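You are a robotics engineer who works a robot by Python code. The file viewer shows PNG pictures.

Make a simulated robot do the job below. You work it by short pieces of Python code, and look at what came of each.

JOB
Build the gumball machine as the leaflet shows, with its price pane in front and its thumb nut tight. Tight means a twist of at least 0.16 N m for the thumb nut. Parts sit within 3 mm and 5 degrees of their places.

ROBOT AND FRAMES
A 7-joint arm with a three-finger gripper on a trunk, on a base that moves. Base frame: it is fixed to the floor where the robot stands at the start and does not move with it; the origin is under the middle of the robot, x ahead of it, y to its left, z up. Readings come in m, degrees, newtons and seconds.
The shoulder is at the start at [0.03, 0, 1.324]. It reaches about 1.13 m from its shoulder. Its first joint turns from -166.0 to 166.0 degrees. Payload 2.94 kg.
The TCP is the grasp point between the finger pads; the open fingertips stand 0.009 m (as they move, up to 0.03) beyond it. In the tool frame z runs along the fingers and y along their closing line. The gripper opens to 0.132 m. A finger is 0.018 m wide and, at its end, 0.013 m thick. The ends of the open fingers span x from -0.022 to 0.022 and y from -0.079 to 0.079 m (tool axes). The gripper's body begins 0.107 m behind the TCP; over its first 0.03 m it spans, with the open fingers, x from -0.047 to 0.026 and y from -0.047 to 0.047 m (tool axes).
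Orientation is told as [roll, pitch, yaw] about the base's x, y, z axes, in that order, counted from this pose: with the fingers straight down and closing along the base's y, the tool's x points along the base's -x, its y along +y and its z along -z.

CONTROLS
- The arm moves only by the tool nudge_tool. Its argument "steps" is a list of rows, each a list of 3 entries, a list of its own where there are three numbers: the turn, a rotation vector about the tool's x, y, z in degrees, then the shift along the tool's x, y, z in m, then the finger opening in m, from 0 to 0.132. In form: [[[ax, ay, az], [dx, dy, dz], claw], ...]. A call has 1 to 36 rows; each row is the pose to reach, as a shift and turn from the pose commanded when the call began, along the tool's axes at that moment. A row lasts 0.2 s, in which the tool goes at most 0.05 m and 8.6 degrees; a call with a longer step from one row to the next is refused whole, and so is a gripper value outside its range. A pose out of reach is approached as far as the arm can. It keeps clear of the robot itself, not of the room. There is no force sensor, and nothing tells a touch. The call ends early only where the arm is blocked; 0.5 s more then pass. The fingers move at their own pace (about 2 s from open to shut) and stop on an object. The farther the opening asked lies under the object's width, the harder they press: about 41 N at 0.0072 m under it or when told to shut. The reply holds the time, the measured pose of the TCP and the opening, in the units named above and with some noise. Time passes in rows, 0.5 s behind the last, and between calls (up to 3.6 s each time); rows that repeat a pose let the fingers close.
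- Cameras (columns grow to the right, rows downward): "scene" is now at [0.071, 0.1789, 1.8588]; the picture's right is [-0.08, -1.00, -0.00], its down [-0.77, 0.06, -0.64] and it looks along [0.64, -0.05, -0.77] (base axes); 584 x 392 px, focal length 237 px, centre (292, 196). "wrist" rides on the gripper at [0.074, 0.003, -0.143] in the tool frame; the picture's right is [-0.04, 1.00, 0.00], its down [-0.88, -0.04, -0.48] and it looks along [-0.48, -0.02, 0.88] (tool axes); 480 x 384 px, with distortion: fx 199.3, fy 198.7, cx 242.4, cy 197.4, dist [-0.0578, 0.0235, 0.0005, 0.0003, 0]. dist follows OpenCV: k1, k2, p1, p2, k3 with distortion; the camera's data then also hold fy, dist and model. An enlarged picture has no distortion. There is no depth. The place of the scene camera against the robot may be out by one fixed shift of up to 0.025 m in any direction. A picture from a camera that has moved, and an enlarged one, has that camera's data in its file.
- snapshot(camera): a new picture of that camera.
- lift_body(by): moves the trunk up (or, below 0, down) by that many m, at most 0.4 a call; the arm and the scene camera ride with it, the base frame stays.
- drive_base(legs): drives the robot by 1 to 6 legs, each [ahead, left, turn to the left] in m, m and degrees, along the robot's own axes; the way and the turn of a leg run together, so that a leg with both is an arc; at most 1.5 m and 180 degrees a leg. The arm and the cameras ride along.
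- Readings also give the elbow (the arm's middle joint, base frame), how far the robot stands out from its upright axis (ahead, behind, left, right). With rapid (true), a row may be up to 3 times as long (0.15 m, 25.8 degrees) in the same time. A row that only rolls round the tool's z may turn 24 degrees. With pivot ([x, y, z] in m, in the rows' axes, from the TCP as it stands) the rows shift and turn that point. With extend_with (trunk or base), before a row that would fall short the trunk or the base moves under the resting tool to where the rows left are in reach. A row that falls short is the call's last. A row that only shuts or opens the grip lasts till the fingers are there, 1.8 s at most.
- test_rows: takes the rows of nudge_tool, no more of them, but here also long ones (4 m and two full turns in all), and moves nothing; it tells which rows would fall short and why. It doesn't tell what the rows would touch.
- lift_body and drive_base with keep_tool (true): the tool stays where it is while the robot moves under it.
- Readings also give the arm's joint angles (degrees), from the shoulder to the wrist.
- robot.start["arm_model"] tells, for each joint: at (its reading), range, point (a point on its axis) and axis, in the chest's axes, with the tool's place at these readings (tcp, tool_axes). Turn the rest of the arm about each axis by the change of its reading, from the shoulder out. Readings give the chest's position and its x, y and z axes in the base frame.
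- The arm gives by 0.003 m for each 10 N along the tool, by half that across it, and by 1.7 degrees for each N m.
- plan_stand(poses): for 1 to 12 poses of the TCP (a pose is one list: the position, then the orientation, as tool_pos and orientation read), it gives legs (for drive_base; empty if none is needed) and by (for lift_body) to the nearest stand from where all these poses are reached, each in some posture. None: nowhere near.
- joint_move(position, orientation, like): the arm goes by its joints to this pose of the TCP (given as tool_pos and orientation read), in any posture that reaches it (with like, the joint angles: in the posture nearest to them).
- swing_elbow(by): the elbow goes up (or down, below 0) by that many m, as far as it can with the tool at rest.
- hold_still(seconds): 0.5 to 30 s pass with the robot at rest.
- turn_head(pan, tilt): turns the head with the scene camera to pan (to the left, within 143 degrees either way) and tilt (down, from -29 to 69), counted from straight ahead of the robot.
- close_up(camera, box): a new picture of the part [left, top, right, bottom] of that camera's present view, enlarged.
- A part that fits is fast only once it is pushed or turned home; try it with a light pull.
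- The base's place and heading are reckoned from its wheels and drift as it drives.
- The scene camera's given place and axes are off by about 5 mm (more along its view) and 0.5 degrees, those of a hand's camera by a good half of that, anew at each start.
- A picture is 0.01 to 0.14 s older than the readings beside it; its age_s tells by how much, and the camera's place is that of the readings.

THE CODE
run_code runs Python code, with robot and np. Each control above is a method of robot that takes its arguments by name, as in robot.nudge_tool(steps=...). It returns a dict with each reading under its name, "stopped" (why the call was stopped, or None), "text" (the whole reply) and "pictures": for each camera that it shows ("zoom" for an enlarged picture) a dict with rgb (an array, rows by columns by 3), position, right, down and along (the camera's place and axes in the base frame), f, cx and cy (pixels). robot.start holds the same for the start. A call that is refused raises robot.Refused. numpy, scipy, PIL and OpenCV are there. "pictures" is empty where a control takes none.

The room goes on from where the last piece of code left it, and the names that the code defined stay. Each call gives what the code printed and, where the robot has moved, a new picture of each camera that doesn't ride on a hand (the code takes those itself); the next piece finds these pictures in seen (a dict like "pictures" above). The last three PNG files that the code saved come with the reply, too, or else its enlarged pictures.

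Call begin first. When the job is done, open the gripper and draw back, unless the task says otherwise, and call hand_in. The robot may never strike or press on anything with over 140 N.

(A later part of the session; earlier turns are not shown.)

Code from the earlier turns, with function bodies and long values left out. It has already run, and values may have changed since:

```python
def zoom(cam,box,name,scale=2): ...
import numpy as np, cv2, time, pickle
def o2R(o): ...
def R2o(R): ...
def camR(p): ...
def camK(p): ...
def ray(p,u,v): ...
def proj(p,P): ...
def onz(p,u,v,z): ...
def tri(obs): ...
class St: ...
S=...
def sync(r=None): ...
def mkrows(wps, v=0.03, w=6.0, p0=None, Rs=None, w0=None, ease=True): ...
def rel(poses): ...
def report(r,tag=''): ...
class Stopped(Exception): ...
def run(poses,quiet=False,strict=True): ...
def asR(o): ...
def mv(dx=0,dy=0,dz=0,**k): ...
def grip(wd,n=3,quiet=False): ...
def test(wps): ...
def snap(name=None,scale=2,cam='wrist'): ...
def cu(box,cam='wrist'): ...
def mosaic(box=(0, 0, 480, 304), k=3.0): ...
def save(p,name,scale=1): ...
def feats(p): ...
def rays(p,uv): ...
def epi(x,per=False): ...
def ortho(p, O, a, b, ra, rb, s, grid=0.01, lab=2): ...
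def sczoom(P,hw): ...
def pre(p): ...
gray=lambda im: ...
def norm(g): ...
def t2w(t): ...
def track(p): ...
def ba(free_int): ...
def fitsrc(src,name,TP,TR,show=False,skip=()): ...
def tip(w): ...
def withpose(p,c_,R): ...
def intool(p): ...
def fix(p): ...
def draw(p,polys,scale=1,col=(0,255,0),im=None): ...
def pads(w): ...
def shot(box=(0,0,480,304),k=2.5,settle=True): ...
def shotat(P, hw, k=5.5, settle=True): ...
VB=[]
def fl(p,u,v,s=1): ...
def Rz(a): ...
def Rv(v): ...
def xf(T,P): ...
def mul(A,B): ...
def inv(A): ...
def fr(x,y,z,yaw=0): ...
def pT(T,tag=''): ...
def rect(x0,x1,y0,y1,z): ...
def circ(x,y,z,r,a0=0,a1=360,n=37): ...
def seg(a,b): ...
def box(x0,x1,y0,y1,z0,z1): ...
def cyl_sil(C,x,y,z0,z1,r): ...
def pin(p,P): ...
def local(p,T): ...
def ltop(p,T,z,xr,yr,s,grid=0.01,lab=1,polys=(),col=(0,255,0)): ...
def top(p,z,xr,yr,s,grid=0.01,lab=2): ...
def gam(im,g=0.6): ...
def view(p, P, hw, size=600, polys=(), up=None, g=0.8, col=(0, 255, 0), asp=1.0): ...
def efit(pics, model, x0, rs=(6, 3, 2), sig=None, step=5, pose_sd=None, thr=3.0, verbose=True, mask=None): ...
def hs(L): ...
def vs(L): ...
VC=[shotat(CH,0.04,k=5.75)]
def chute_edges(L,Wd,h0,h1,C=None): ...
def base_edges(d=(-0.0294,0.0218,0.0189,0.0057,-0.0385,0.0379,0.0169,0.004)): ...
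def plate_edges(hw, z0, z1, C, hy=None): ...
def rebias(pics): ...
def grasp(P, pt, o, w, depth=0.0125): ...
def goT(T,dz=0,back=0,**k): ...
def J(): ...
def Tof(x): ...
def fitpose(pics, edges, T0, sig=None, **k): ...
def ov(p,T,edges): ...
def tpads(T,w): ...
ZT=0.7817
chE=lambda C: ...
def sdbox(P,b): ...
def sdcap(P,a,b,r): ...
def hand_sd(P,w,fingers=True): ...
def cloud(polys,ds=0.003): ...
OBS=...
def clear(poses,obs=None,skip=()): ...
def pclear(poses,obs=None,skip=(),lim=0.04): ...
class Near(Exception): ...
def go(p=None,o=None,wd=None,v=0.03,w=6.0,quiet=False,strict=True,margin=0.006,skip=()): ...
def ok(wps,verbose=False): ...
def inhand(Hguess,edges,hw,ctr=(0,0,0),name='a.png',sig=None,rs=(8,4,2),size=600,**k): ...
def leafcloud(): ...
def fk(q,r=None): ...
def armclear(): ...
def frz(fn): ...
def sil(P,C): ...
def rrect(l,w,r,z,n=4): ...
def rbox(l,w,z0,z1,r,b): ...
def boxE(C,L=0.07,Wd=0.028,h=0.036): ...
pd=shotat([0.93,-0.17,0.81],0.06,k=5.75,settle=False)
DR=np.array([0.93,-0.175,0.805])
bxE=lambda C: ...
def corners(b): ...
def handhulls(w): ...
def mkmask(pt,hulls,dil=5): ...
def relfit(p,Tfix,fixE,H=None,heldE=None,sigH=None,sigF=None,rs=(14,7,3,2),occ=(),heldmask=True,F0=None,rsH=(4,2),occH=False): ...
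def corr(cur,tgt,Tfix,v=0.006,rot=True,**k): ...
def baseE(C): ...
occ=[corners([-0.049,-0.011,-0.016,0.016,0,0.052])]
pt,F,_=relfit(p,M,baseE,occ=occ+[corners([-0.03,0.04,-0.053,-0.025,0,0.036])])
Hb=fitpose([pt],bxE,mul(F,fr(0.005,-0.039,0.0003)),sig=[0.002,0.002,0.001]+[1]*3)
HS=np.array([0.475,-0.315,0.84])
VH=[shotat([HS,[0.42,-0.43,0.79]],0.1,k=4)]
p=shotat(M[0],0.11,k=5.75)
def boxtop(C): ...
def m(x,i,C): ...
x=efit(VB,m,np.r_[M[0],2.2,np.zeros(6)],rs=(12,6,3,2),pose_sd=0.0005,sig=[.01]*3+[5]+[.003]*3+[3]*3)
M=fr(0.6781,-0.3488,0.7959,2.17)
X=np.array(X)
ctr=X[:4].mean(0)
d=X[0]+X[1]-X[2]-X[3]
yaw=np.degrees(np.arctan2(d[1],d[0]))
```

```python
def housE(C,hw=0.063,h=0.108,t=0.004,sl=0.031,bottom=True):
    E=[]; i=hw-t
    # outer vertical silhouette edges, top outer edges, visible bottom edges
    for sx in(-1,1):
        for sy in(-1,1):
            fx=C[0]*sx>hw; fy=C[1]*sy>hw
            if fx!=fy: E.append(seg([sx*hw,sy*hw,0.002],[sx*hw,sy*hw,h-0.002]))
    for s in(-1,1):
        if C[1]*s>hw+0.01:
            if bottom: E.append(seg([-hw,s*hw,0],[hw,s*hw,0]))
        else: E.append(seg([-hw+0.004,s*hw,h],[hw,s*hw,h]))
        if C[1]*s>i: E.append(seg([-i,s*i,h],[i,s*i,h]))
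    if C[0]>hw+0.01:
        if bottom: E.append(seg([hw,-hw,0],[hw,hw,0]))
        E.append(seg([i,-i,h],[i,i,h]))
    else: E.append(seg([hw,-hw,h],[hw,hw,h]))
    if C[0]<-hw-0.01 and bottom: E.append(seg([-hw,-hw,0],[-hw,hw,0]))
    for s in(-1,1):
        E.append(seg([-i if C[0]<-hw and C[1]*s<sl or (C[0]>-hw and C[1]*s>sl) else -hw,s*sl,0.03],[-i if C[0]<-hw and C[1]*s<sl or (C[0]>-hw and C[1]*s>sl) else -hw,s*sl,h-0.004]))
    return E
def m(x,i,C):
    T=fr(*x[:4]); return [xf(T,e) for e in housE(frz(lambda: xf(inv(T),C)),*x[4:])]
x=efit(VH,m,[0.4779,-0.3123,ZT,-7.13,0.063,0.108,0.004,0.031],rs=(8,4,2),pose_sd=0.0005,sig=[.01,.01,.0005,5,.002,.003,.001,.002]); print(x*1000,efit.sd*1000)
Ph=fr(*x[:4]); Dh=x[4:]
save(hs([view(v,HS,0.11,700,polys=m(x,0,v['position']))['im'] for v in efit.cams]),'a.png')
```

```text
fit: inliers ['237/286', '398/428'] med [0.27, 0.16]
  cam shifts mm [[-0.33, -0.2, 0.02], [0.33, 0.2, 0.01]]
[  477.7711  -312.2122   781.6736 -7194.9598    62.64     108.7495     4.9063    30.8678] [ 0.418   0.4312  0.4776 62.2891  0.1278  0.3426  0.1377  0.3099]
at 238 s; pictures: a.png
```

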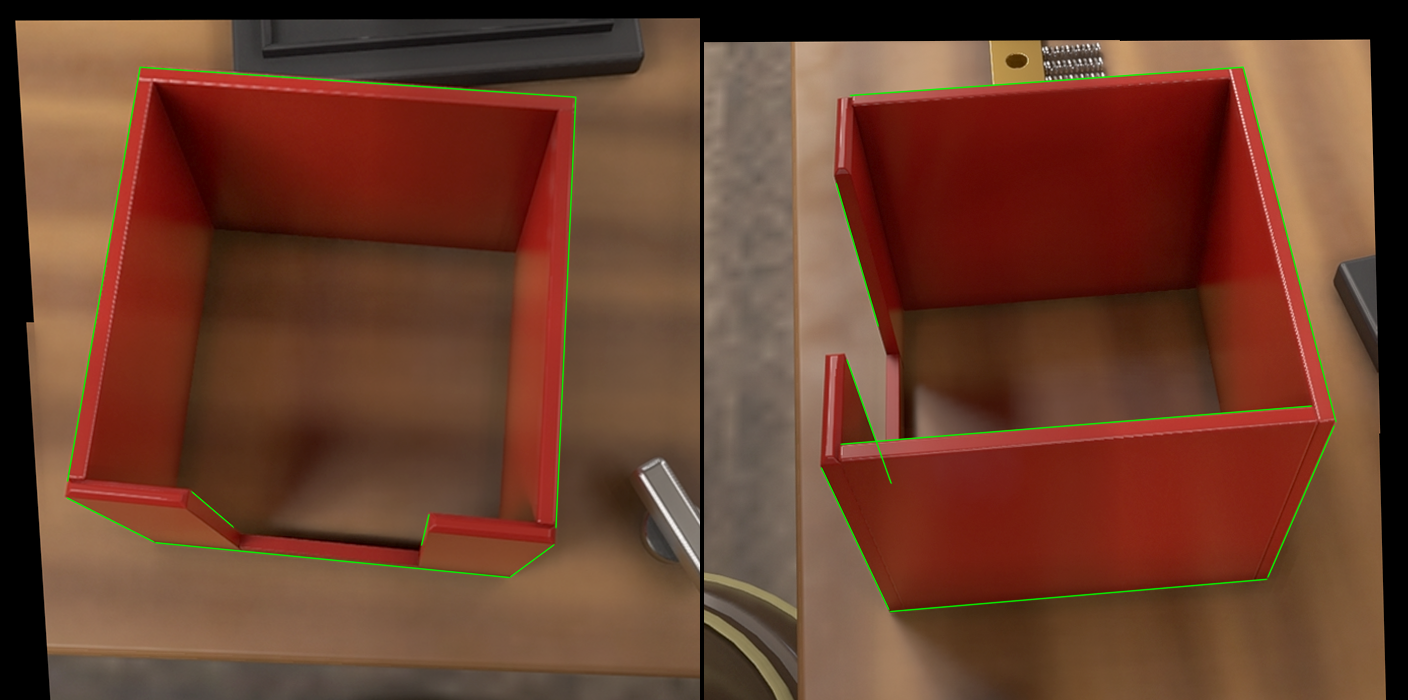

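```python
hoE=lambda C: housE(C,0.0627,0.1088,0.005,0.0309)
def hoE2(C):
    E=hoE(C); i=0.0577
    E+=[seg([i,-i,0],[i,0.03,0]),seg([-0.03,-i,0],[i,-i,0])]
    return E
OBS['housing']=(cloud([xf(Ph,e) for e in box(-0.0602,0.0602,-0.0602,0.0602,0,0.1065)]),0.0025)
Gh=grasp(Ph,[0.003,0.0602,0.109-0.045+0.0125],[0,0,0],0.005); pT(Gh)
grip(0.03); go([0.46,-0.35,1.0],quiet=True)
goT(Gh,dz=0.065)
p=shotat(xf(Ph,[0,0,0.06]),0.1,k=4)
P1=fitpose([p],hoE2,Ph,sig=[0.002,0.002,0.0005,1e-3,1e-3,1],rs=(10,4,2))
save(view(p,xf(Ph,[0,0.02,0.07]),0.11,700,polys=ov(p,P1,hoE2))['im'],'a.png')
```

```text
[ 488.29 -252.86  872.7 ] [180.     0.   172.81]
 pos [0.4601, -0.4184, 0.9696] ori [0.0, 0.1, 80.0] w 0.0297 err [ 0.1  1.6 -0.4] [-0.1  0.  -0. ] 
 pos [0.4893, -0.2512, 0.9374] ori [-0.1, 0.1, -7.3] w 0.029 err [ 1.   1.7 -0.3] [-0.1  0.1 -0.1] 
  fit: inliers ['303/559'] med [0.45]
  delta mm [ 1.11  1.41 -0.38] deg [-0.   -0.   -0.09] sd [0.08 0.05 0.16 0.   0.   0.06]
at 247 s; pictures: scene, a.png
```

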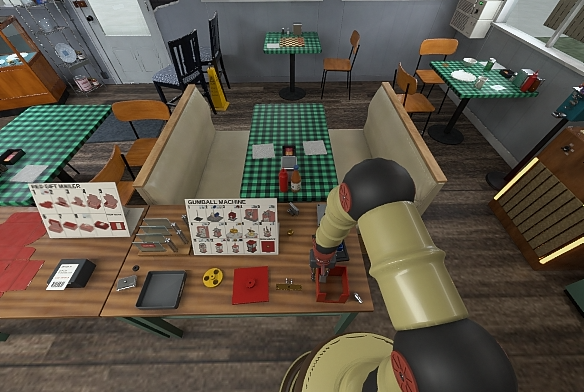

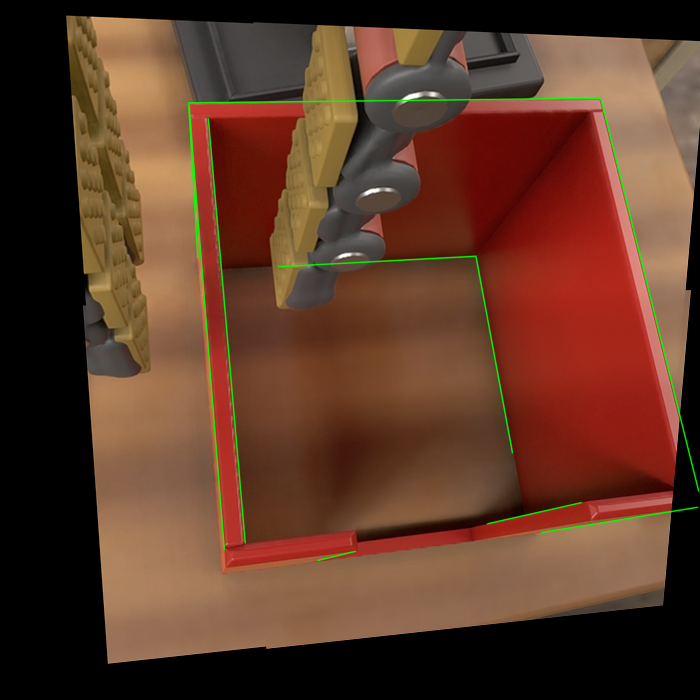

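```python
def vis(p,P): return mul(mul(p['cmd'],inv(p['T'])),P)
Pv=vis(p,P1); pT(Pv); pT(Ph)
Gh=grasp((Pv[0],Ph[1]),[0.003,0.0602,0.109-0.045+0.0125],[0,0,0],0.005)
goT(Gh,v=0.012,margin=0.002); grip(0.0,5)
del OBS['housing']
mv(dz=0.012,v=0.004); mv(dz=0.02,v=0.008)
H0=mul(inv(Gh),Pv)
p=shot(box=(40,20,300,260),k=4); pt=intool(p)
H=fitpose([pt],hoE2,H0,sig=[0.003]*3+[3]*3,rs=(25,12,5,2),mask=mkmask(pt,handhulls(0.005)))
save(view(pt,xf(H,[0,0.0,0.07]),0.125,800,polys=ov(pt,H,hoE2))['im'],'a.png')
```

```text
[ 478.51 -312.67  781.97] [ 0.18 -0.11 -7.23]
 [ 477.77 -312.21  781.67] [ 0.    0.   -7.19]
 pos [0.4897, -0.2523, 0.8725] ori [-0.1, 0.1, -7.2] w 0.0296 err [ 0.7  1.  -0.5] [-0.1  0.1 -0. ] 
 pos [0.4896, -0.2526, 0.8724] ori [0.2, 0.1, -7.1] w 0.005 err [ 0.6  0.7 -0.6] [0.2 0.1 0.1] 
 pos [0.4898, -0.2525, 0.8851] ori [0.2, 0.1, -7.1] w 0.005 err [0.8 0.8 0.1] [0.2 0.1 0.1] 
 pos [0.4891, -0.2516, 0.9049] ori [0.2, 0.1, -7.1] w 0.005 err [ 0.1  1.7 -0.1] [0.2 0.1 0.1] 
  fit: inliers ['383/794'] med [0.15]
  delta mm [-0.64  0.42 -1.91] deg [ 0.3  -0.05  0.15] sd [0.07 0.1  0.08 0.05 0.05 0.05]
at 254 s; pictures: scene, a.png
```

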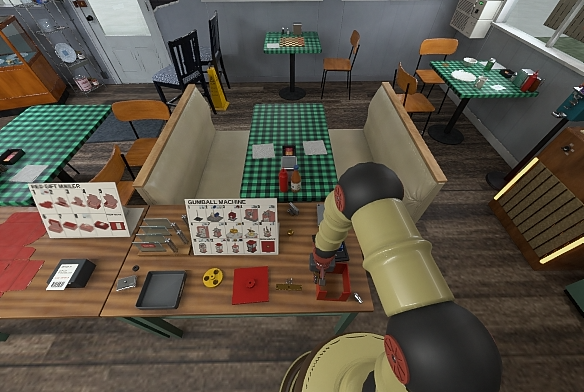

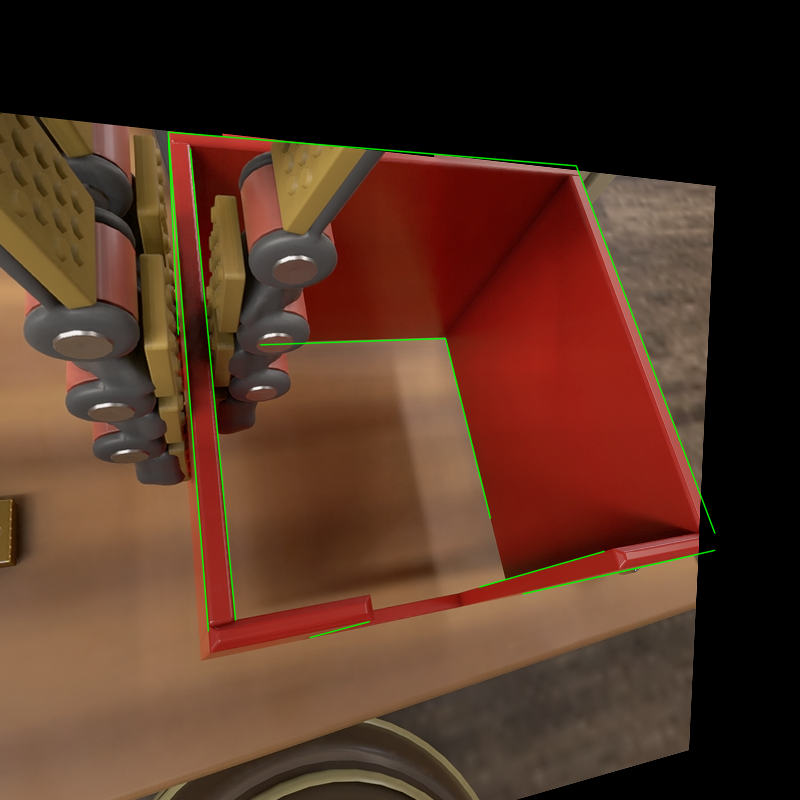

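```python
HELD=None
G=mul(mul(M,fr(0,0,0.0004)),inv(H)); pT(G)
pclear([(G[0]+[0,0,dz],G[1],0.005) for dz in (0,0.05,0.1,0.15,0.2)])
go([S.p[0],S.p[1],G[0][2]+0.305],v=0.025,quiet=True); goT(G,dz=0.305,v=0.025); armclear()
p=shot(box=(0,0,330,300),k=3); pt=intool(p)
H=fitpose([pt],hoE2,H,sig=[0.001]*3+[1]*3,rs=(10,5,2),mask=mkmask(pt,handhulls(0.005)))
save(view(pt,xf(H,[0,0.0,0.07]),0.125,700,polys=ov(pt,H,hoE2)+[xf(mul(inv(p['T']),M),seg([0,0,0],[0,0,0.278]))])['im'],'a.png')
```

```text
[ 679.82 -288.15  888.72] [-179.52   -0.16 -177.94]
  clear {'rod': (np.float64(10.9), 'body', 1), 'chute': (np.float64(32.5), 'fing', 0)}
 pos [0.6793, -0.288, 1.1961] ori [-0.4, 0.1, 1.6] w 0.005 err [-0.5  0.1  2.4] [ 0.1 -0.1 -0.5] 
  arm clear {} joints [-0.8, 12.7, 32.1, 82.8, -0.6, 52.0, -0.4] chest z 1.3399
  fit: inliers ['266/595'] med [0.31]
  delta mm [ 0.39  0.03 -0.02] deg [ 0.02 -0.24  0.16] sd [0.11 0.14 0.11 0.08 0.08 0.08]
at 261 s; pictures: scene, a.png
```

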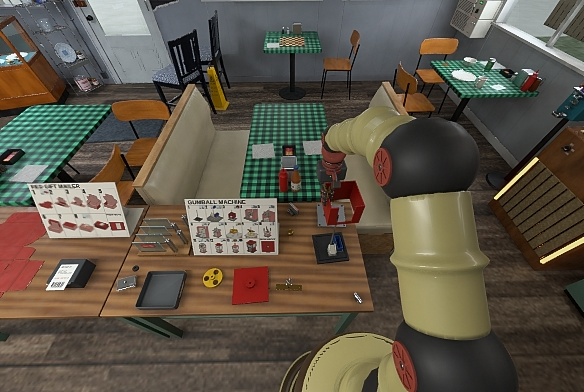

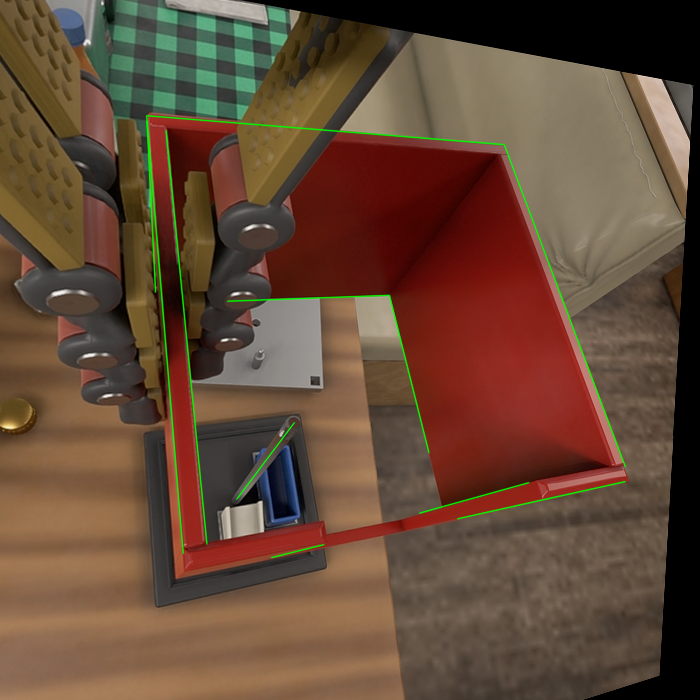

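```python
G=mul(mul(M,fr(0,0,0.0004)),inv(H))
goT(G,dz=0.045,v=0.02); armclear()
def rimE(C):
    # outer top edge of the base's rim, plus plate silhouette
    return plate_edges(0.0797,-0.0118,-0.0015,C)
def hmask(H):
    w=0.0627;i=0.0577;h=0.109
    return [xf(H,corners(b)) for b in ([-w,w,i,w,0,h],[-w,w,-w,-i,0,h],[i,w,-w,w,0,h],[-w,-i,0.031,w,0,h],[-w,-i,-w,-0.031,0,h],[-w,-i,-w,w,0,0.012])]
def baseE2(C):
    E=baseE(C)+[xf(fr(-0.03,0,0.0004),e) for e in chE(xf(inv(fr(-0.03,0,0)),C))[:4]]
    return E+cyl_sil(C,0,0,0.03,0.2,0.004)
def hmeas():
    p=shot(box=(0,10,330,300),k=4); pt=intool(p)
    H1=fitpose([pt],hoE2,H,sig=[0.001]*3+[1]*3,rs=(8,4,2),mask=mkmask(pt,handhulls(0.005)))
    F=fitpose([pt],baseE2,mul(inv(p['T']),M),sig=[0.001]*3+[0.08,0.08,0.2],rs=(10,5,3,2),mask=mkmask(pt,handhulls(0.005)+hmask(H1),3))
    cur=mul(inv(F),H1); pT(cur,'housing in machine'); pT(mul(inv(M),mul(p['T'],H1)),'by readings')
    return pt,F,H1,cur
pt,F,H1,cur=hmeas()
save(view(pt,xf(F,[-0.01,0.0,0.02]),0.12,900,polys=ov(pt,H1,hoE2)+ov(pt,F,baseE2))['im'],'a.png')
```

```text
pos [0.6795, -0.2868, 0.9342] ori [-0.6, 0.4, 1.8] w 0.005 err [-0.5  1.4  0.5] [-0.1 -0.  -0.1] 
  arm clear {'rod': 95} joints [-1.0, 33.6, 41.3, 75.3, -1.2, 29.7, 0.4] chest z 1.3382
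  fit: inliers ['371/793'] med [0.26]
  delta mm [0.07 0.16 0.12] deg [ 0.12 -0.04 -0.11] sd [0.08 0.1  0.08 0.05 0.06 0.05]
  fit: inliers ['496/907'] med [0.34]
  delta mm [-1.12  0.61  0.69] deg [0.06 0.1  0.06] sd [0.05 0.07 0.21 0.06 0.05 0.05]
housing in machine [ 0.41  0.39 45.28] [-0.08 -0.24 -0.32]
by readings [-0.63  0.95 45.97] [-0.02 -0.14 -0.27]
at 266 s; pictures: scene, a.png
```

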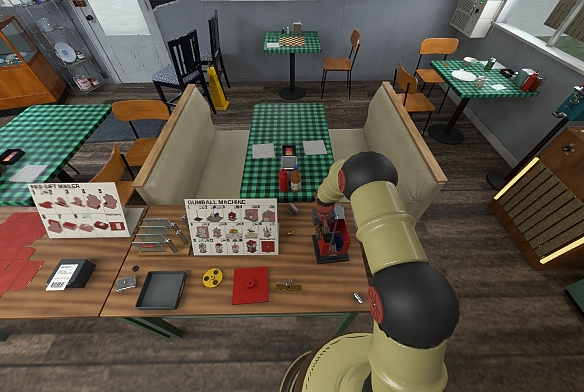

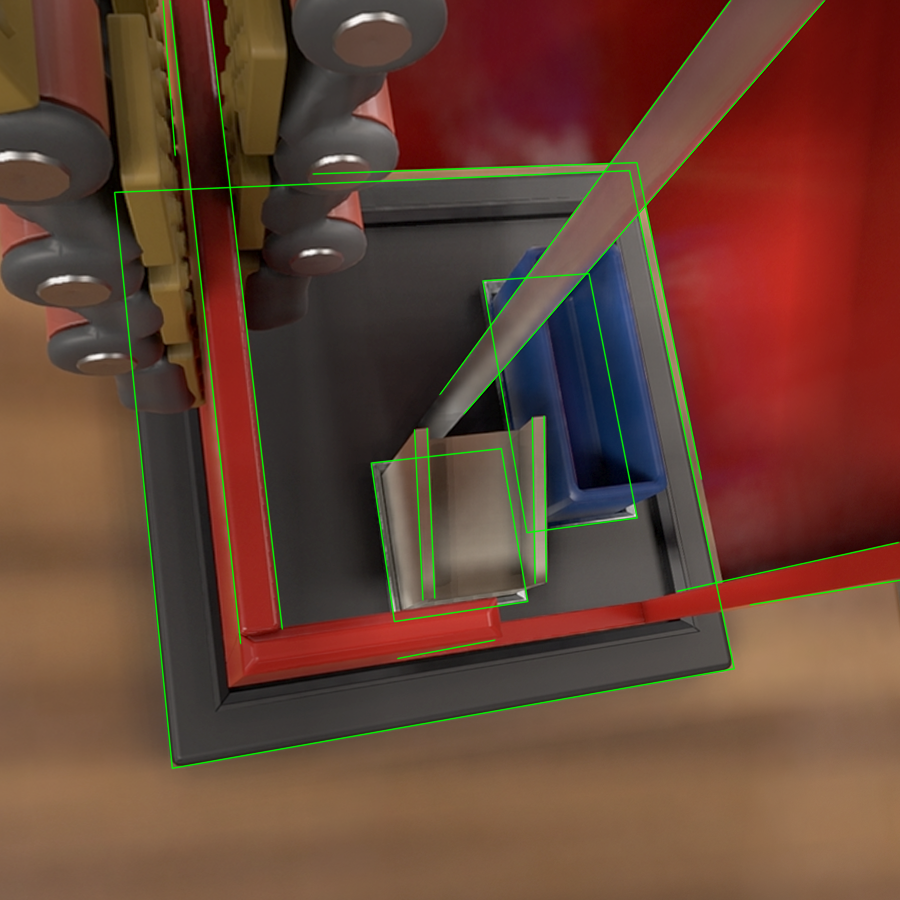

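```python
corr(cur,fr(0,0,0.008),M,v=0.008)
pt,F,H1,cur=hmeas()
if np.linalg.norm(cur[0][:2])<0.0018:
    c2=(cur[0]*[0.6,0.6,1],cur[1]); corr(c2,fr(0,0,-0.0003),M,v=0.003,rot=False)
    pt,F,H1,cur=hmeas()
save(view(pt,xf(F,[-0.02,0.0,0.0]),0.11,800,polys=ov(pt,H1,hoE2))['im'],'a.png')
```

```text
pos [0.681, -0.288, 0.8963] ori [-0.6, 0.7, 2.2] w 0.005 err [ 1.4  0.7 -0.2] [-0.2  0.1 -0. ] 
  fit: inliers ['345/794'] med [0.32]
  delta mm [-0.07  0.47  0.27] deg [ 0.29  0.05 -0.15] sd [0.09 0.2  0.12 0.1  0.06 0.05]
  fit: inliers ['548/1138'] med [0.25]
  delta mm [0.14 1.06 1.51] deg [0.02 0.04 0.09] sd [0.04 0.06 0.22 0.05 0.05 0.05]
housing in machine [ 0.35 -1.17  7.43] [ 0.22  0.14 -0.01]
by readings [ 0.5  -0.12  8.95] [0.24 0.19 0.08]
 pos [0.6806, -0.2871, 0.89] ori [-1.0, 0.3, 2.1] w 0.005 err [1.2 0.9 1.2] [-0.6 -0.4 -0.1] 
  fit: inliers ['359/797'] med [0.29]
  delta mm [-0.01 -0.46  1.27] deg [-0.54  0.   -0.15] sd [0.08 0.19 0.11 0.1  0.06 0.05]
  fit: inliers ['578/1197'] med [0.24]
  delta mm [-0.23  0.49  0.44] deg [ 0.01  0.06 -0.  ] sd [0.04 0.06 0.21 0.05 0.05 0.05]
housing in machine [ 0.73 -0.82  2.94] [-1.05 -0.13  0.04]
by readings [ 0.5  -0.33  3.38] [-1.05 -0.07  0.04]
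at 270 s; pictures: scene, a.png
```

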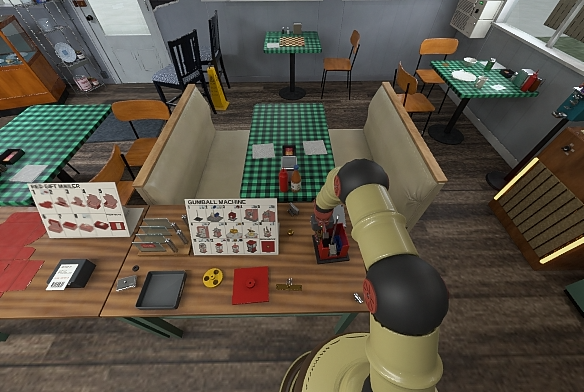

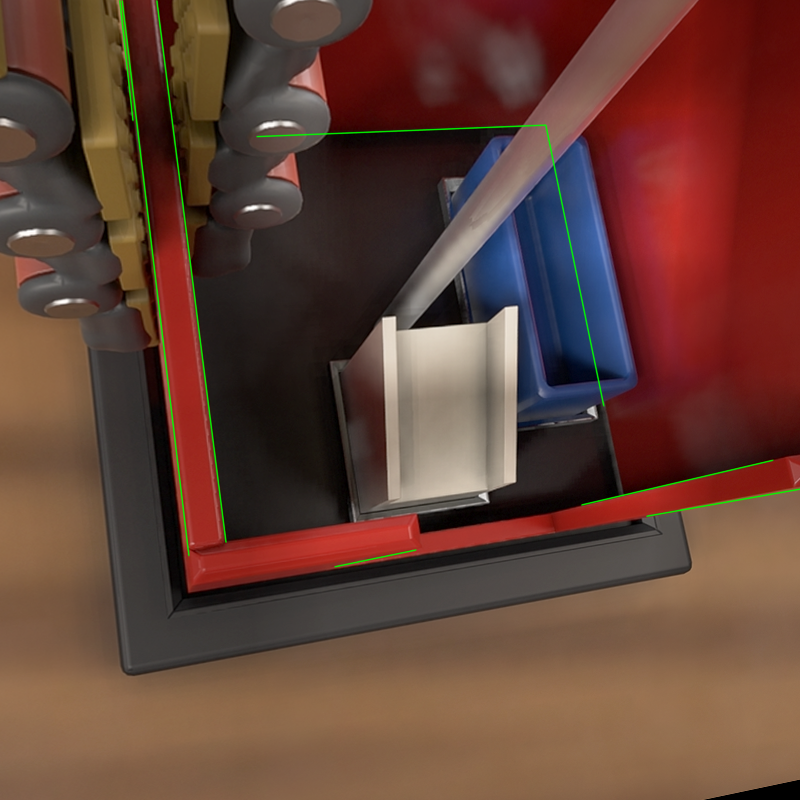

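```python
mv(dz=0.003,v=0.003,quiet=True); mv(dx=-0.0008,dy=0.001,v=0.003,quiet=True); mv(dz=-0.003,v=0.002)
pt,F,H1,cur=hmeas()
```

```text
pos [0.6798, -0.2878, 0.8891] ori [-0.6, 0.5, 2.1] w 0.005 err [ 1.2 -0.8  0.3] [-0.2 -0.1 -0.1] 
  fit: inliers ['349/796'] med [0.3]
  delta mm [0.01 0.31 0.49] deg [ 0.14  0.   -0.14] sd [0.08 0.2  0.12 0.1  0.06 0.05]
  fit: inliers ['580/1208'] med [0.25]
  delta mm [0.32 0.3  0.69] deg [0.04 0.03 0.05] sd [0.04 0.06 0.21 0.05 0.05 0.05]
housing in machine [-0.45  0.81  0.47] [-0.04  0.08  0.05]
by readings [-0.13  1.11  1.15] [-0.01  0.12  0.1 ]
at 272 s; pictures: scene, 702_zoom.png, 703_zoom.png, 704_zoom.png
```

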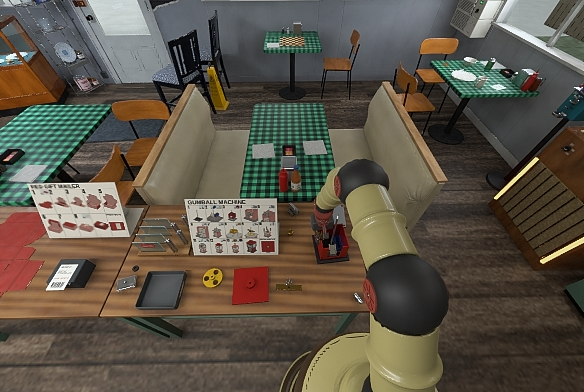

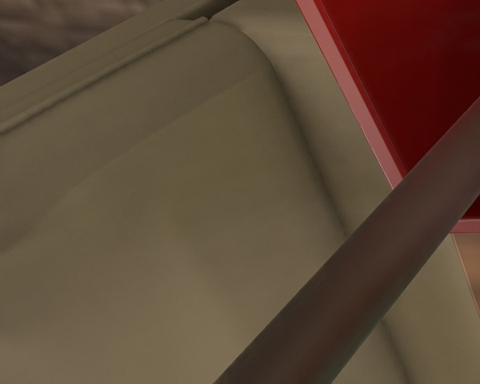

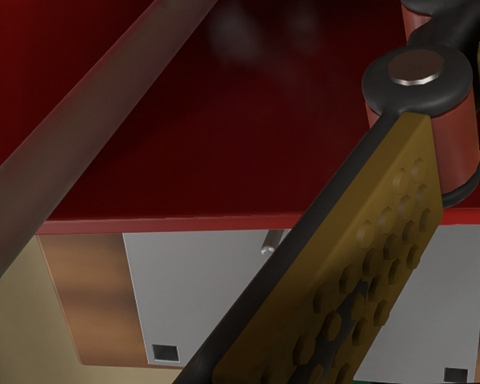

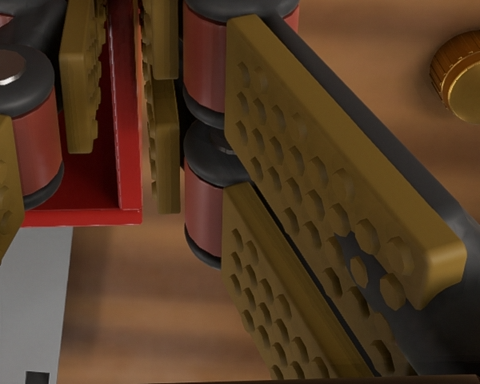

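```python
grip(0.022,3); mv(dz=0.075,v=0.015); 
OBS['housing']=(cloud([xf(M,e) for e in box(-0.0602,0.0602,-0.0602,0.0602,0,0.107)]),0.0025)
go([0.57,-0.28,0.98],quiet=True); grip(0.132,3,quiet=True)
go([0.56,-0.33,0.97],[0,0,0]); VM=[shotat(xf(M,[0,0,0.05]),0.11,k=5)]
go([0.57,-0.24,0.99],[0,0,-30],quiet=True);go([0.65,-0.23,0.99],[0,0,-75]); VM.append(shotat(xf(M,[0,0,0.05]),0.11,k=5))
def machE(C): return plate_edges(0.0797,-0.0118,-0.0015,C)+cyl_sil(C,0,0,0.12,0.22,0.004)
def m(x,i,C):
    T=fr(*x[:4]); Cl=frz(lambda: xf(inv(T),C)); B=mul(T,(x[4:7],Rv(x[7:10])))
    return [xf(T,e) for e in machE(Cl)]+[xf(B,e) for e in housE(frz(lambda: xf(inv(B),C)),0.0627,0.1088,0.005,0.0309,False)]
x=efit(VM,m,np.r_[M[0],2.17,np.zeros(6)],rs=(12,6,3,2),pose_sd=0.0005,sig=[.003]*3+[2]+[.003]*3+[3]*3); print(x[:3],x[3],x[4:7]*1000,x[7:],efit.sd)
save(hs([view(v,xf(M,[0,0,0.05]),0.12,700,polys=m(x,2,v['position']))['im'] for v in efit.cams]),'a.png')
```

```text
pos [0.6802, -0.2857, 0.8888] ori [-0.2, 0.5, 2.1] w 0.0219 err [1.6 1.3 0. ] [ 0.2 -0.1 -0.1] 
 pos [0.6791, -0.2861, 0.9636] ori [-0.2, 0.5, 2.1] w 0.0219 err [ 0.5  0.9 -0.2] [ 0.2 -0.1 -0.1] 
 pos [0.5613, -0.3305, 0.9693] ori [0.3, -0.1, -0.1] w 0.1318 err [ 1.3 -0.5 -0.7] [ 0.3 -0.1 -0.1] 
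 pos [0.651, -0.2301, 0.9919] ori [-0.2, 0.2, -75.2] w 0.1318 err [ 1.  -0.1  1.9] [ 0.1  0.2 -0.2] 
  fit: inliers ['471/833', '548/790'] med [0.24, 0.18]
  cam shifts mm [[0.17, -0.29, 0.39], [-0.17, 0.29, -0.4]]
[ 0.678  -0.3486  0.7962] 2.232991780321039 [-0.1735  0.573   1.2089] [-0.1784 -0.0958  0.0237] [0.0004 0.0004 0.0004 0.0665 0.0002 0.0001 0.0002 0.0769 0.1206 0.0837]
at 285 s; pictures: scene, a.png
```

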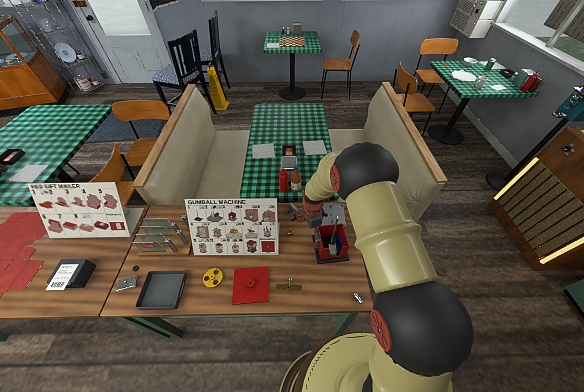

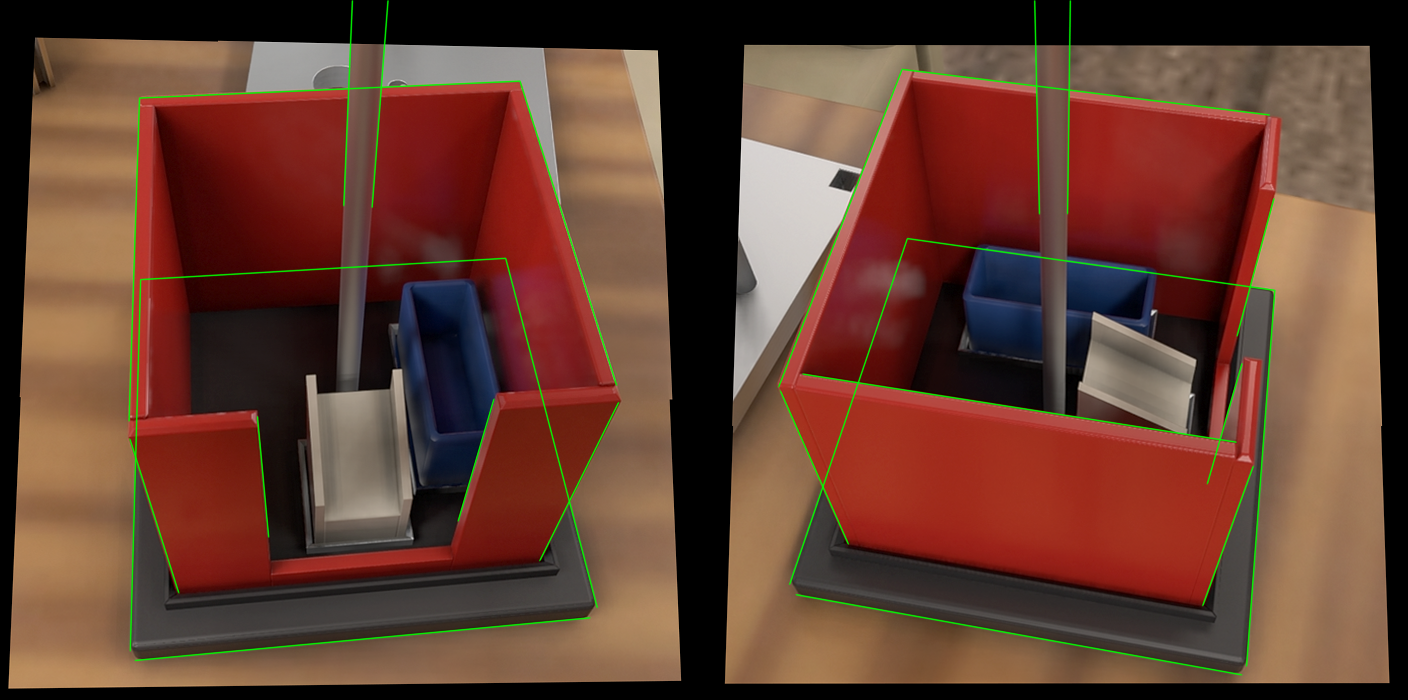

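```python
M=fr(0.6780,-0.3487,0.7962,2.2); MH=mul(M,fr(-0.0002,0.0005,0.001))
go([0.65,-0.21,1.05],[0,0,0],quiet=True)
r=robot.lift_body(by=-0.12,keep_tool=True); report(r); sync(r); J()
def doorE(C,L=0.037,t=0.006,h=0.044,core=0.030,g=0.003):
    E=[]
    for s in(-1,1):
        E.append(seg([s*t,-L,h],[s*t,L,h]))
        for e in(-1,1):
            E.append(np.array([[s*t,e*L,h],[s*g,e*L,h],[s*g,e*core,h]]))
    for e in(-1,1):
        E.append(seg([-g,e*core,h],[g,e*core,h]))
        if C[1]*e>L:
            for s in(-1,1): E+= [seg([s*t,e*L,0],[s*t,e*L,h]),seg([s*g,e*L,0],[s*g,e*L,h])]
    return E
grip(0.05,quiet=True)
go([0.88,-0.21,0.93],[0,0,35.3]); armclear()
pd2=shotat(DR,0.06,k=5.75)
def m(x,i,C):
    T=fr(*x[:4]); return [xf(T,e) for e in doorE(frz(lambda: xf(inv(T),C)),*x[4:])]
x=efit([VC[2],pd,pd2],m,[0.9235,-0.1855,ZT,-54.7,0.037,0.006,0.044,0.030,0.003],rs=(8,4,2),pose_sd=0.0005,sig=[.01,.01,.0005,5,.002,.001,.002,.002,.001]); print(x*1000,efit.sd*1000)
save(hs([view(v,DR,0.05,500,polys=m(x,2,v['position']))['im'] for v in efit.cams]),'a.png')
```

```text
pos [0.6512, -0.2094, 1.0497] ori [0.1, -0.2, -0.3] w 0.1318 err [ 1.2  0.6 -0.3] [ 0.1 -0.2 -0.3] 
[-8.4, 10.2, 36.4, 84.8, 0.1, 48.0, 8.8] [0.3099, -0.2608, 1.5637]
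 pos [0.8792, -0.2093, 0.9285] ori [0.0, 0.3, 35.7] w 0.0496 err [-0.8  0.7 -1.5] [-0.2  0.2  0.4] 
  arm clear {} joints [-6.1, 55.4, 20.1, 42.9, -0.2, 61.3, -29.4] chest z 1.2205
  fit: inliers ['129/155', '335/552', '159/189'] med [0.29, 0.09, 0.26]
  cam shifts mm [[0.24, 0.21, 0.08], [-0.28, 0.0, 0.09], [0.04, -0.22, -0.11]]
[   924.2596   -185.3518    781.6397 -54616.4736     37.34        6.0784     43.0358     30.1985      2.8672] [ 0.7159  0.3744  0.4893 53.442   0.2493  0.0408  1.1359  0.2025  0.0466]
at 296 s; pictures: scene, a.png
```

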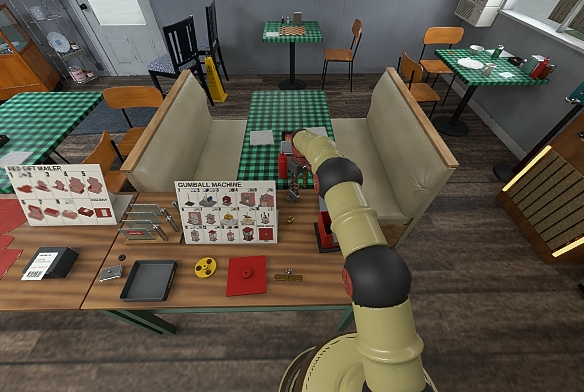

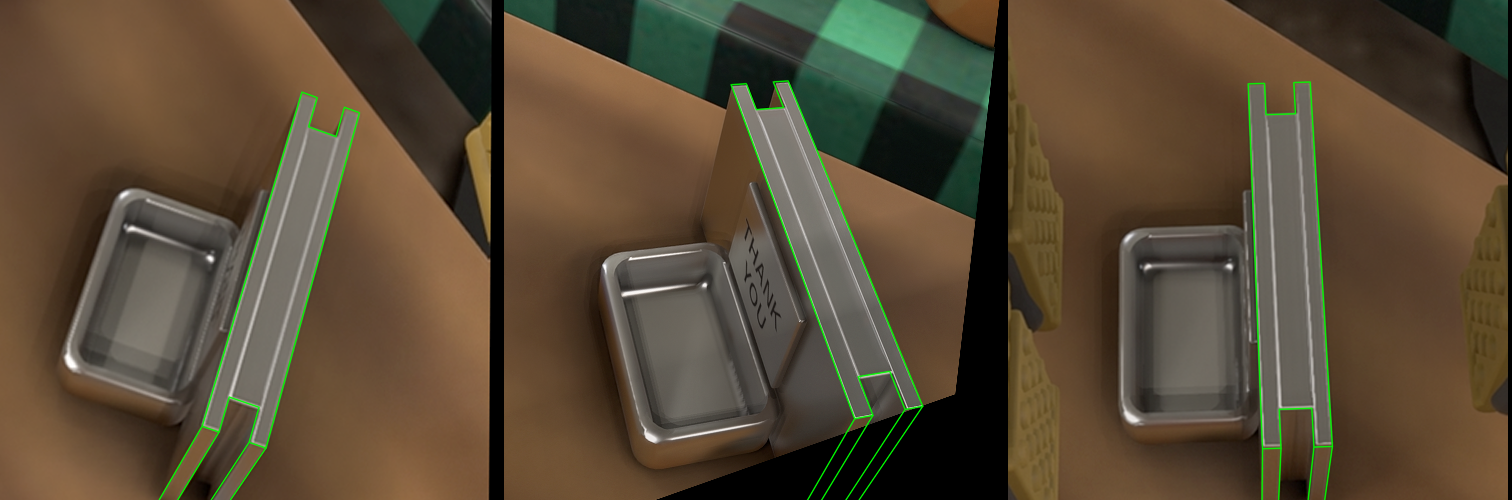

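```python
Pdr=fr(*x[:4]); drE=lambda C: doorE(C,0.0374,0.0061,0.0435,0.0302,0.00287)
Gd=grasp(Pdr,[-0.0005,0,0.0365],[0,0,90],0.013)
grip(0.032,quiet=True); goT(Gd,dz=0.03,margin=0.003); armclear()
p=shotat(DR,0.06,k=5.75); P1=fitpose([p],drE,Pdr,sig=[0.002,0.002,0.0007,1e-3,1e-3,1],rs=(14,6,2),mask=mkmask(local(p,p['T']),handhulls(0.032)))
Pv=vis(p,P1); pT(Pv); Pv=(Pv[0],Pdr[1])
if np.linalg.norm(Pv[0]-Pdr[0])<0.003:
    Gd=grasp(Pv,[-0.0005,0,0.0365],[0,0,90],0.013)
    del OBS['door']; goT(Gd,v=0.01); grip(0.006,4); mv(dz=0.03,v=0.01)
    H=inhand(mul(inv(Gd),Pv),drE,0.05,(0,0,0.025),rs=(14,6,2),size=700)
else: save(view(p,DR,0.06,600,polys=ov(p,P1,drE))['im'],'a.png')
```

```text
pos [0.9234, -0.1832, 0.863] ori [0.2, 0.1, 35.6] w 0.0315 err [-0.6  1.7 -0.8] [0.1 0.2 0.2] 
  arm clear {'leaf': 93} joints [-7.4, 75.0, 10.2, 27.1, 0.2, 67.5, -28.1] chest z 1.2211
  fit: inliers ['219/257'] med [0.27]
  delta mm [-0.45  0.21 -0.88] deg [-0.    0.   -0.06] sd [0.03 0.13 0.52 0.   0.   0.06]
 [ 925.77 -186.34  781.72] [  0.11  -0.22 -54.86]
 pos [0.9251, -0.185, 0.8331] ori [0.2, 0.1, 35.6] w 0.0315 err [-0.4  0.9 -0.8] [0.1 0.2 0.2] 
 pos [0.9254, -0.1848, 0.8338] ori [0.2, 0.2, 35.6] w 0.0135 err [-0.1  1.1 -0.1] [0.  0.3 0.2] 
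 pos [0.9263, -0.1863, 0.8643] ori [0.2, 0.2, 35.6] w 0.0135 err [ 0.8 -0.4  0.4] [0.  0.3 0.2] 
  fit: inliers ['247/302'] med [0.2]
  delta mm [ 0.03  0.16 -1.81] deg [-0.03  0.59  0.02] sd [0.13 0.37 0.4  0.36 0.17 0.05]
at 306 s; pictures: scene, a.png
```

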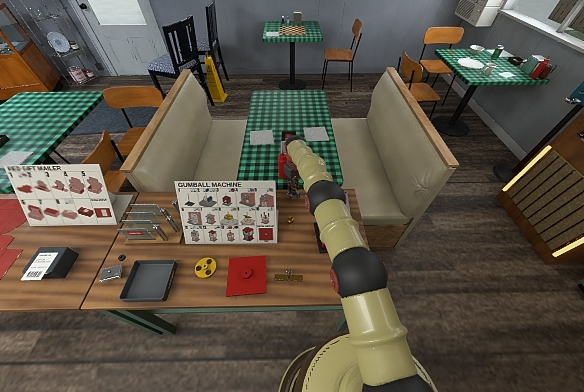

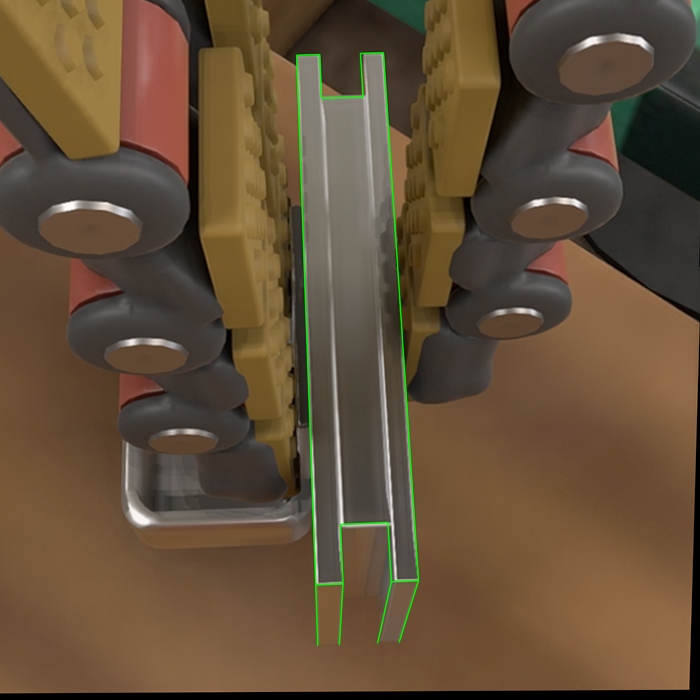

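```python
HELD=(H,[-0.032,0.006,-0.0374,0.0374,0,0.0435])
G=mul(mul(MH,fr(-0.0602,0,0.1088)),inv(H)); pT(G)
pclear([(G[0]+[0,0,dz],G[1],0.022) for dz in (-0.1,-0.05,0)],skip=('housing','chute'))
go([0.85,-0.21,0.99],quiet=True); go([0.6,-0.21,1.02],quiet=True); go([0.56,-0.33,1.02],G[1],quiet=True); goT(G,dz=0.04,margin=0.004); goT(G,dz=0.008,margin=0.003,v=0.01); armclear()
def hoTop(C):
    return housE(C,0.0627,0.1088,0.005,0.0309,False)
p=shotat(xf(MH,[[-0.06,0,0.11],[0.03,0,0.11],[-0.06,-0.05,0.0]]),0.06,k=5.75)
pt,F,H1=relfit(p,MH,hoTop,H,drE); cur=mul(inv(F),H1); pT(cur,'door in housing'); pT(mul(inv(MH),mul(p['T'],H1)),'by readings')
save(hs([view(pt,xf(F,[-0.02,0,0.09]),0.11,700,polys=ov(pt,F,hoTop)+ov(pt,H1,drE))['im'],view(pt,xf(F,[-0.06,-0.03,0.115]),0.03,700)['im']]),'a.png')
```

```text
[ 616.55 -350.75  959.99] [-179.41    0.03  -87.82]
  clear {'rod': (np.float64(12.0), 'body', 2)}
 pos [0.6172, -0.3513, 1.0008] ori [-0.3, 0.0, 92.1] w 0.0135 err [ 0.6 -0.6  0.8] [-0.   0.3 -0.1] 
 pos [0.6158, -0.3528, 0.9698] ori [-0.3, 0.0, 92.1] w 0.0135 err [-0.8 -2.1  1.8] [-0.   0.3 -0.1] 
  arm clear {} joints [6.2, 11.0, 40.7, 90.7, 0.2, 37.0, -98.4] chest z 1.2158
  fit: inliers ['318/662'] med [0.53]
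  delta mm [-0.9   0.57  0.21] deg [-0.01 -0.01 -0.18] sd [0.16 0.08 0.18 0.04 0.08 0.04]
  fit: inliers ['216/300'] med [0.35]
  delta mm [ 0.1   0.04 -0.21] deg [ 0.01 -0.15  0.07] sd [0.12 0.26 0.3  0.25 0.16 0.07]
door in housing [-60.78  -1.96 118.18] [0.04 0.08 0.19]
by readings [-61.7   -1.18 118.38] [0.03 0.08 0.01]
at 318 s; pictures: scene, a.png
```

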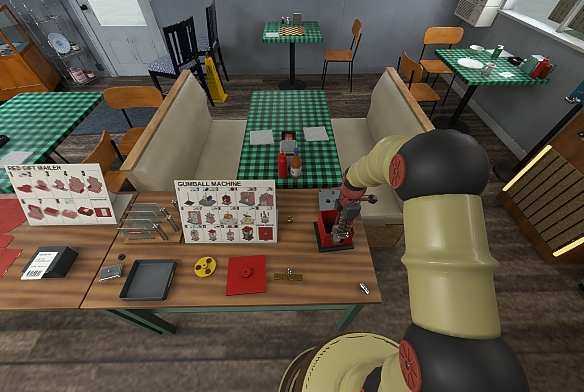

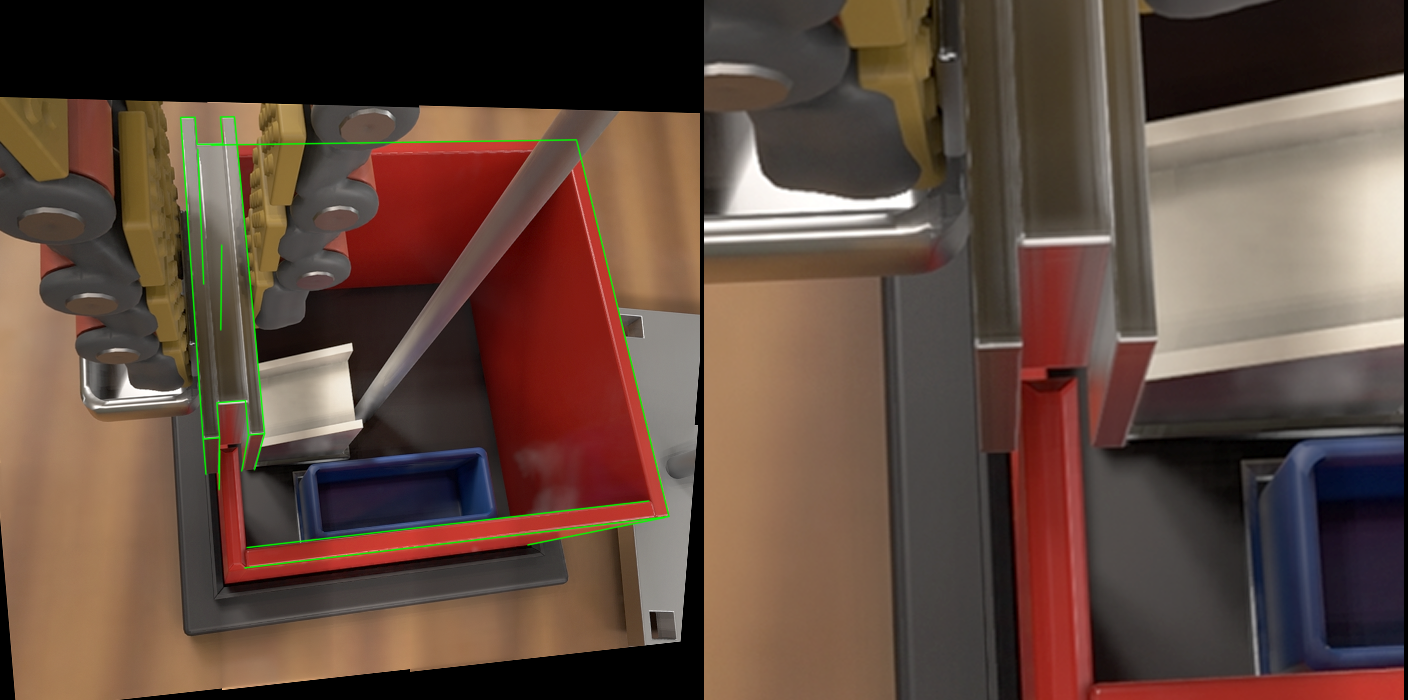

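```python
q=view(pt,xf(F,[-0.06,-0.033,0.113]),0.012,900,g=0.7); save(q['im'],'a.png'); ql=local(q,F); print(ql['position'])
```

```text
[-0.0661 -0.0714  0.3132]
at 318 s; pictures: a.png
```

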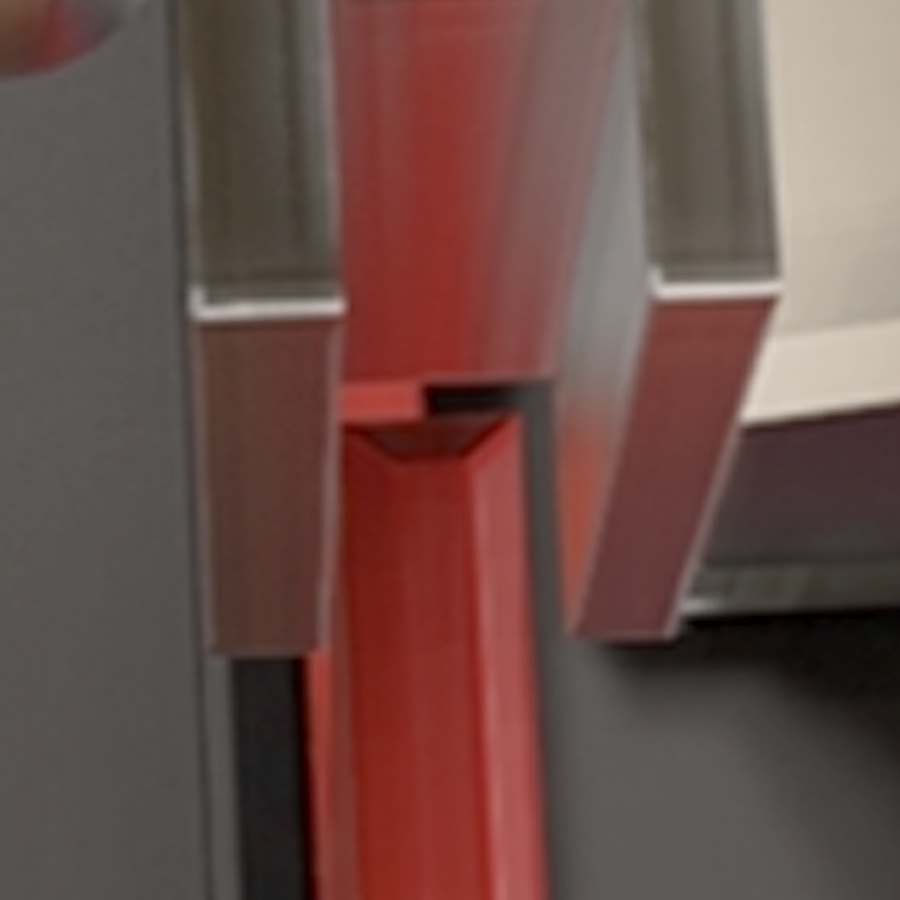

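```python
print('door flange inner corners',onz(ql,325,655,0.1182)*1000,onz(ql,570,638,0.1182)*1000)
print('door core bottom',onz(ql,345,385,0.1182)*1000,onz(ql,552,377,0.1182)*1000)
print('wall end',onz(ql,335,423,0.1075)*1000,onz(ql,520,414,0.1075)*1000,'top flat',onz(ql,385,462,0.109)*1000,onz(ql,468,458,0.109)*1000)
```

```text
door flange inner corners [-63.6298 -39.2563 118.2   ] [-57.2813 -39.0919 118.2   ]
door core bottom [-62.7922 -32.1716 118.2   ] [-57.4    -32.1939 118.2   ]
wall end [-62.9337 -31.0695 107.5   ] [-57.8532 -31.0395 107.5   ] top flat [-61.6473 -32.5022 109.    ] [-59.387  -32.4903 109.    ]
at 318 s; pictures: none, as the robot has not moved
```

```python
def mm(T,d,**k):
    k.setdefault('margin',-1); k.setdefault('v',0.003); return go(S.p+T[1]@(np.array(d,float)/1000),**k)
mm(MH,[0.1,1.7,-7])
def dmeas(E=None,ctr=[-0.06,-0.033,0.11]):
    p=shotat(xf(MH,[[-0.06,0,0.11],[0.03,0,0.11],[-0.06,-0.05,0.0]]),0.06,k=5.75)
    pt,F,H1=relfit(p,MH,hoTop,H,E or drE); cur=mul(inv(F),H1); pT(cur,'in housing'); pT(mul(inv(MH),mul(p['T'],H1)),'by readings')
    return pt,F,H1,cur
pt,F,H1,cur=dmeas()
q=view(pt,xf(F,[-0.06,-0.033,0.11]),0.012,600,g=0.7); save(q['im'],'a.png'); ql=local(q,F)
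```

```text
pos [0.6166, -0.3503, 0.9607] ori [-0.3, 0.0, 92.1] w 0.0135 err [ 0.  -1.3 -0.3] [-0.   0.3 -0.1] 
  fit: inliers ['341/689'] med [0.56]
  delta mm [-0.43  0.17 -0.82] deg [-0.03 -0.   -0.17] sd [0.15 0.08 0.16 0.04 0.08 0.03]
  fit: inliers ['220/301'] med [0.34]
  delta mm [ 0.02 -0.04 -0.13] deg [-0.02 -0.04 -0.03] sd [0.15 0.26 0.3  0.26 0.2  0.06]
in housing [-60.5    0.02 110.77] [0.   0.24 0.1 ]
by readings [-60.93   0.42 109.95] [-0.02  0.24 -0.07]
at 320 s; pictures: scene, a.png
```

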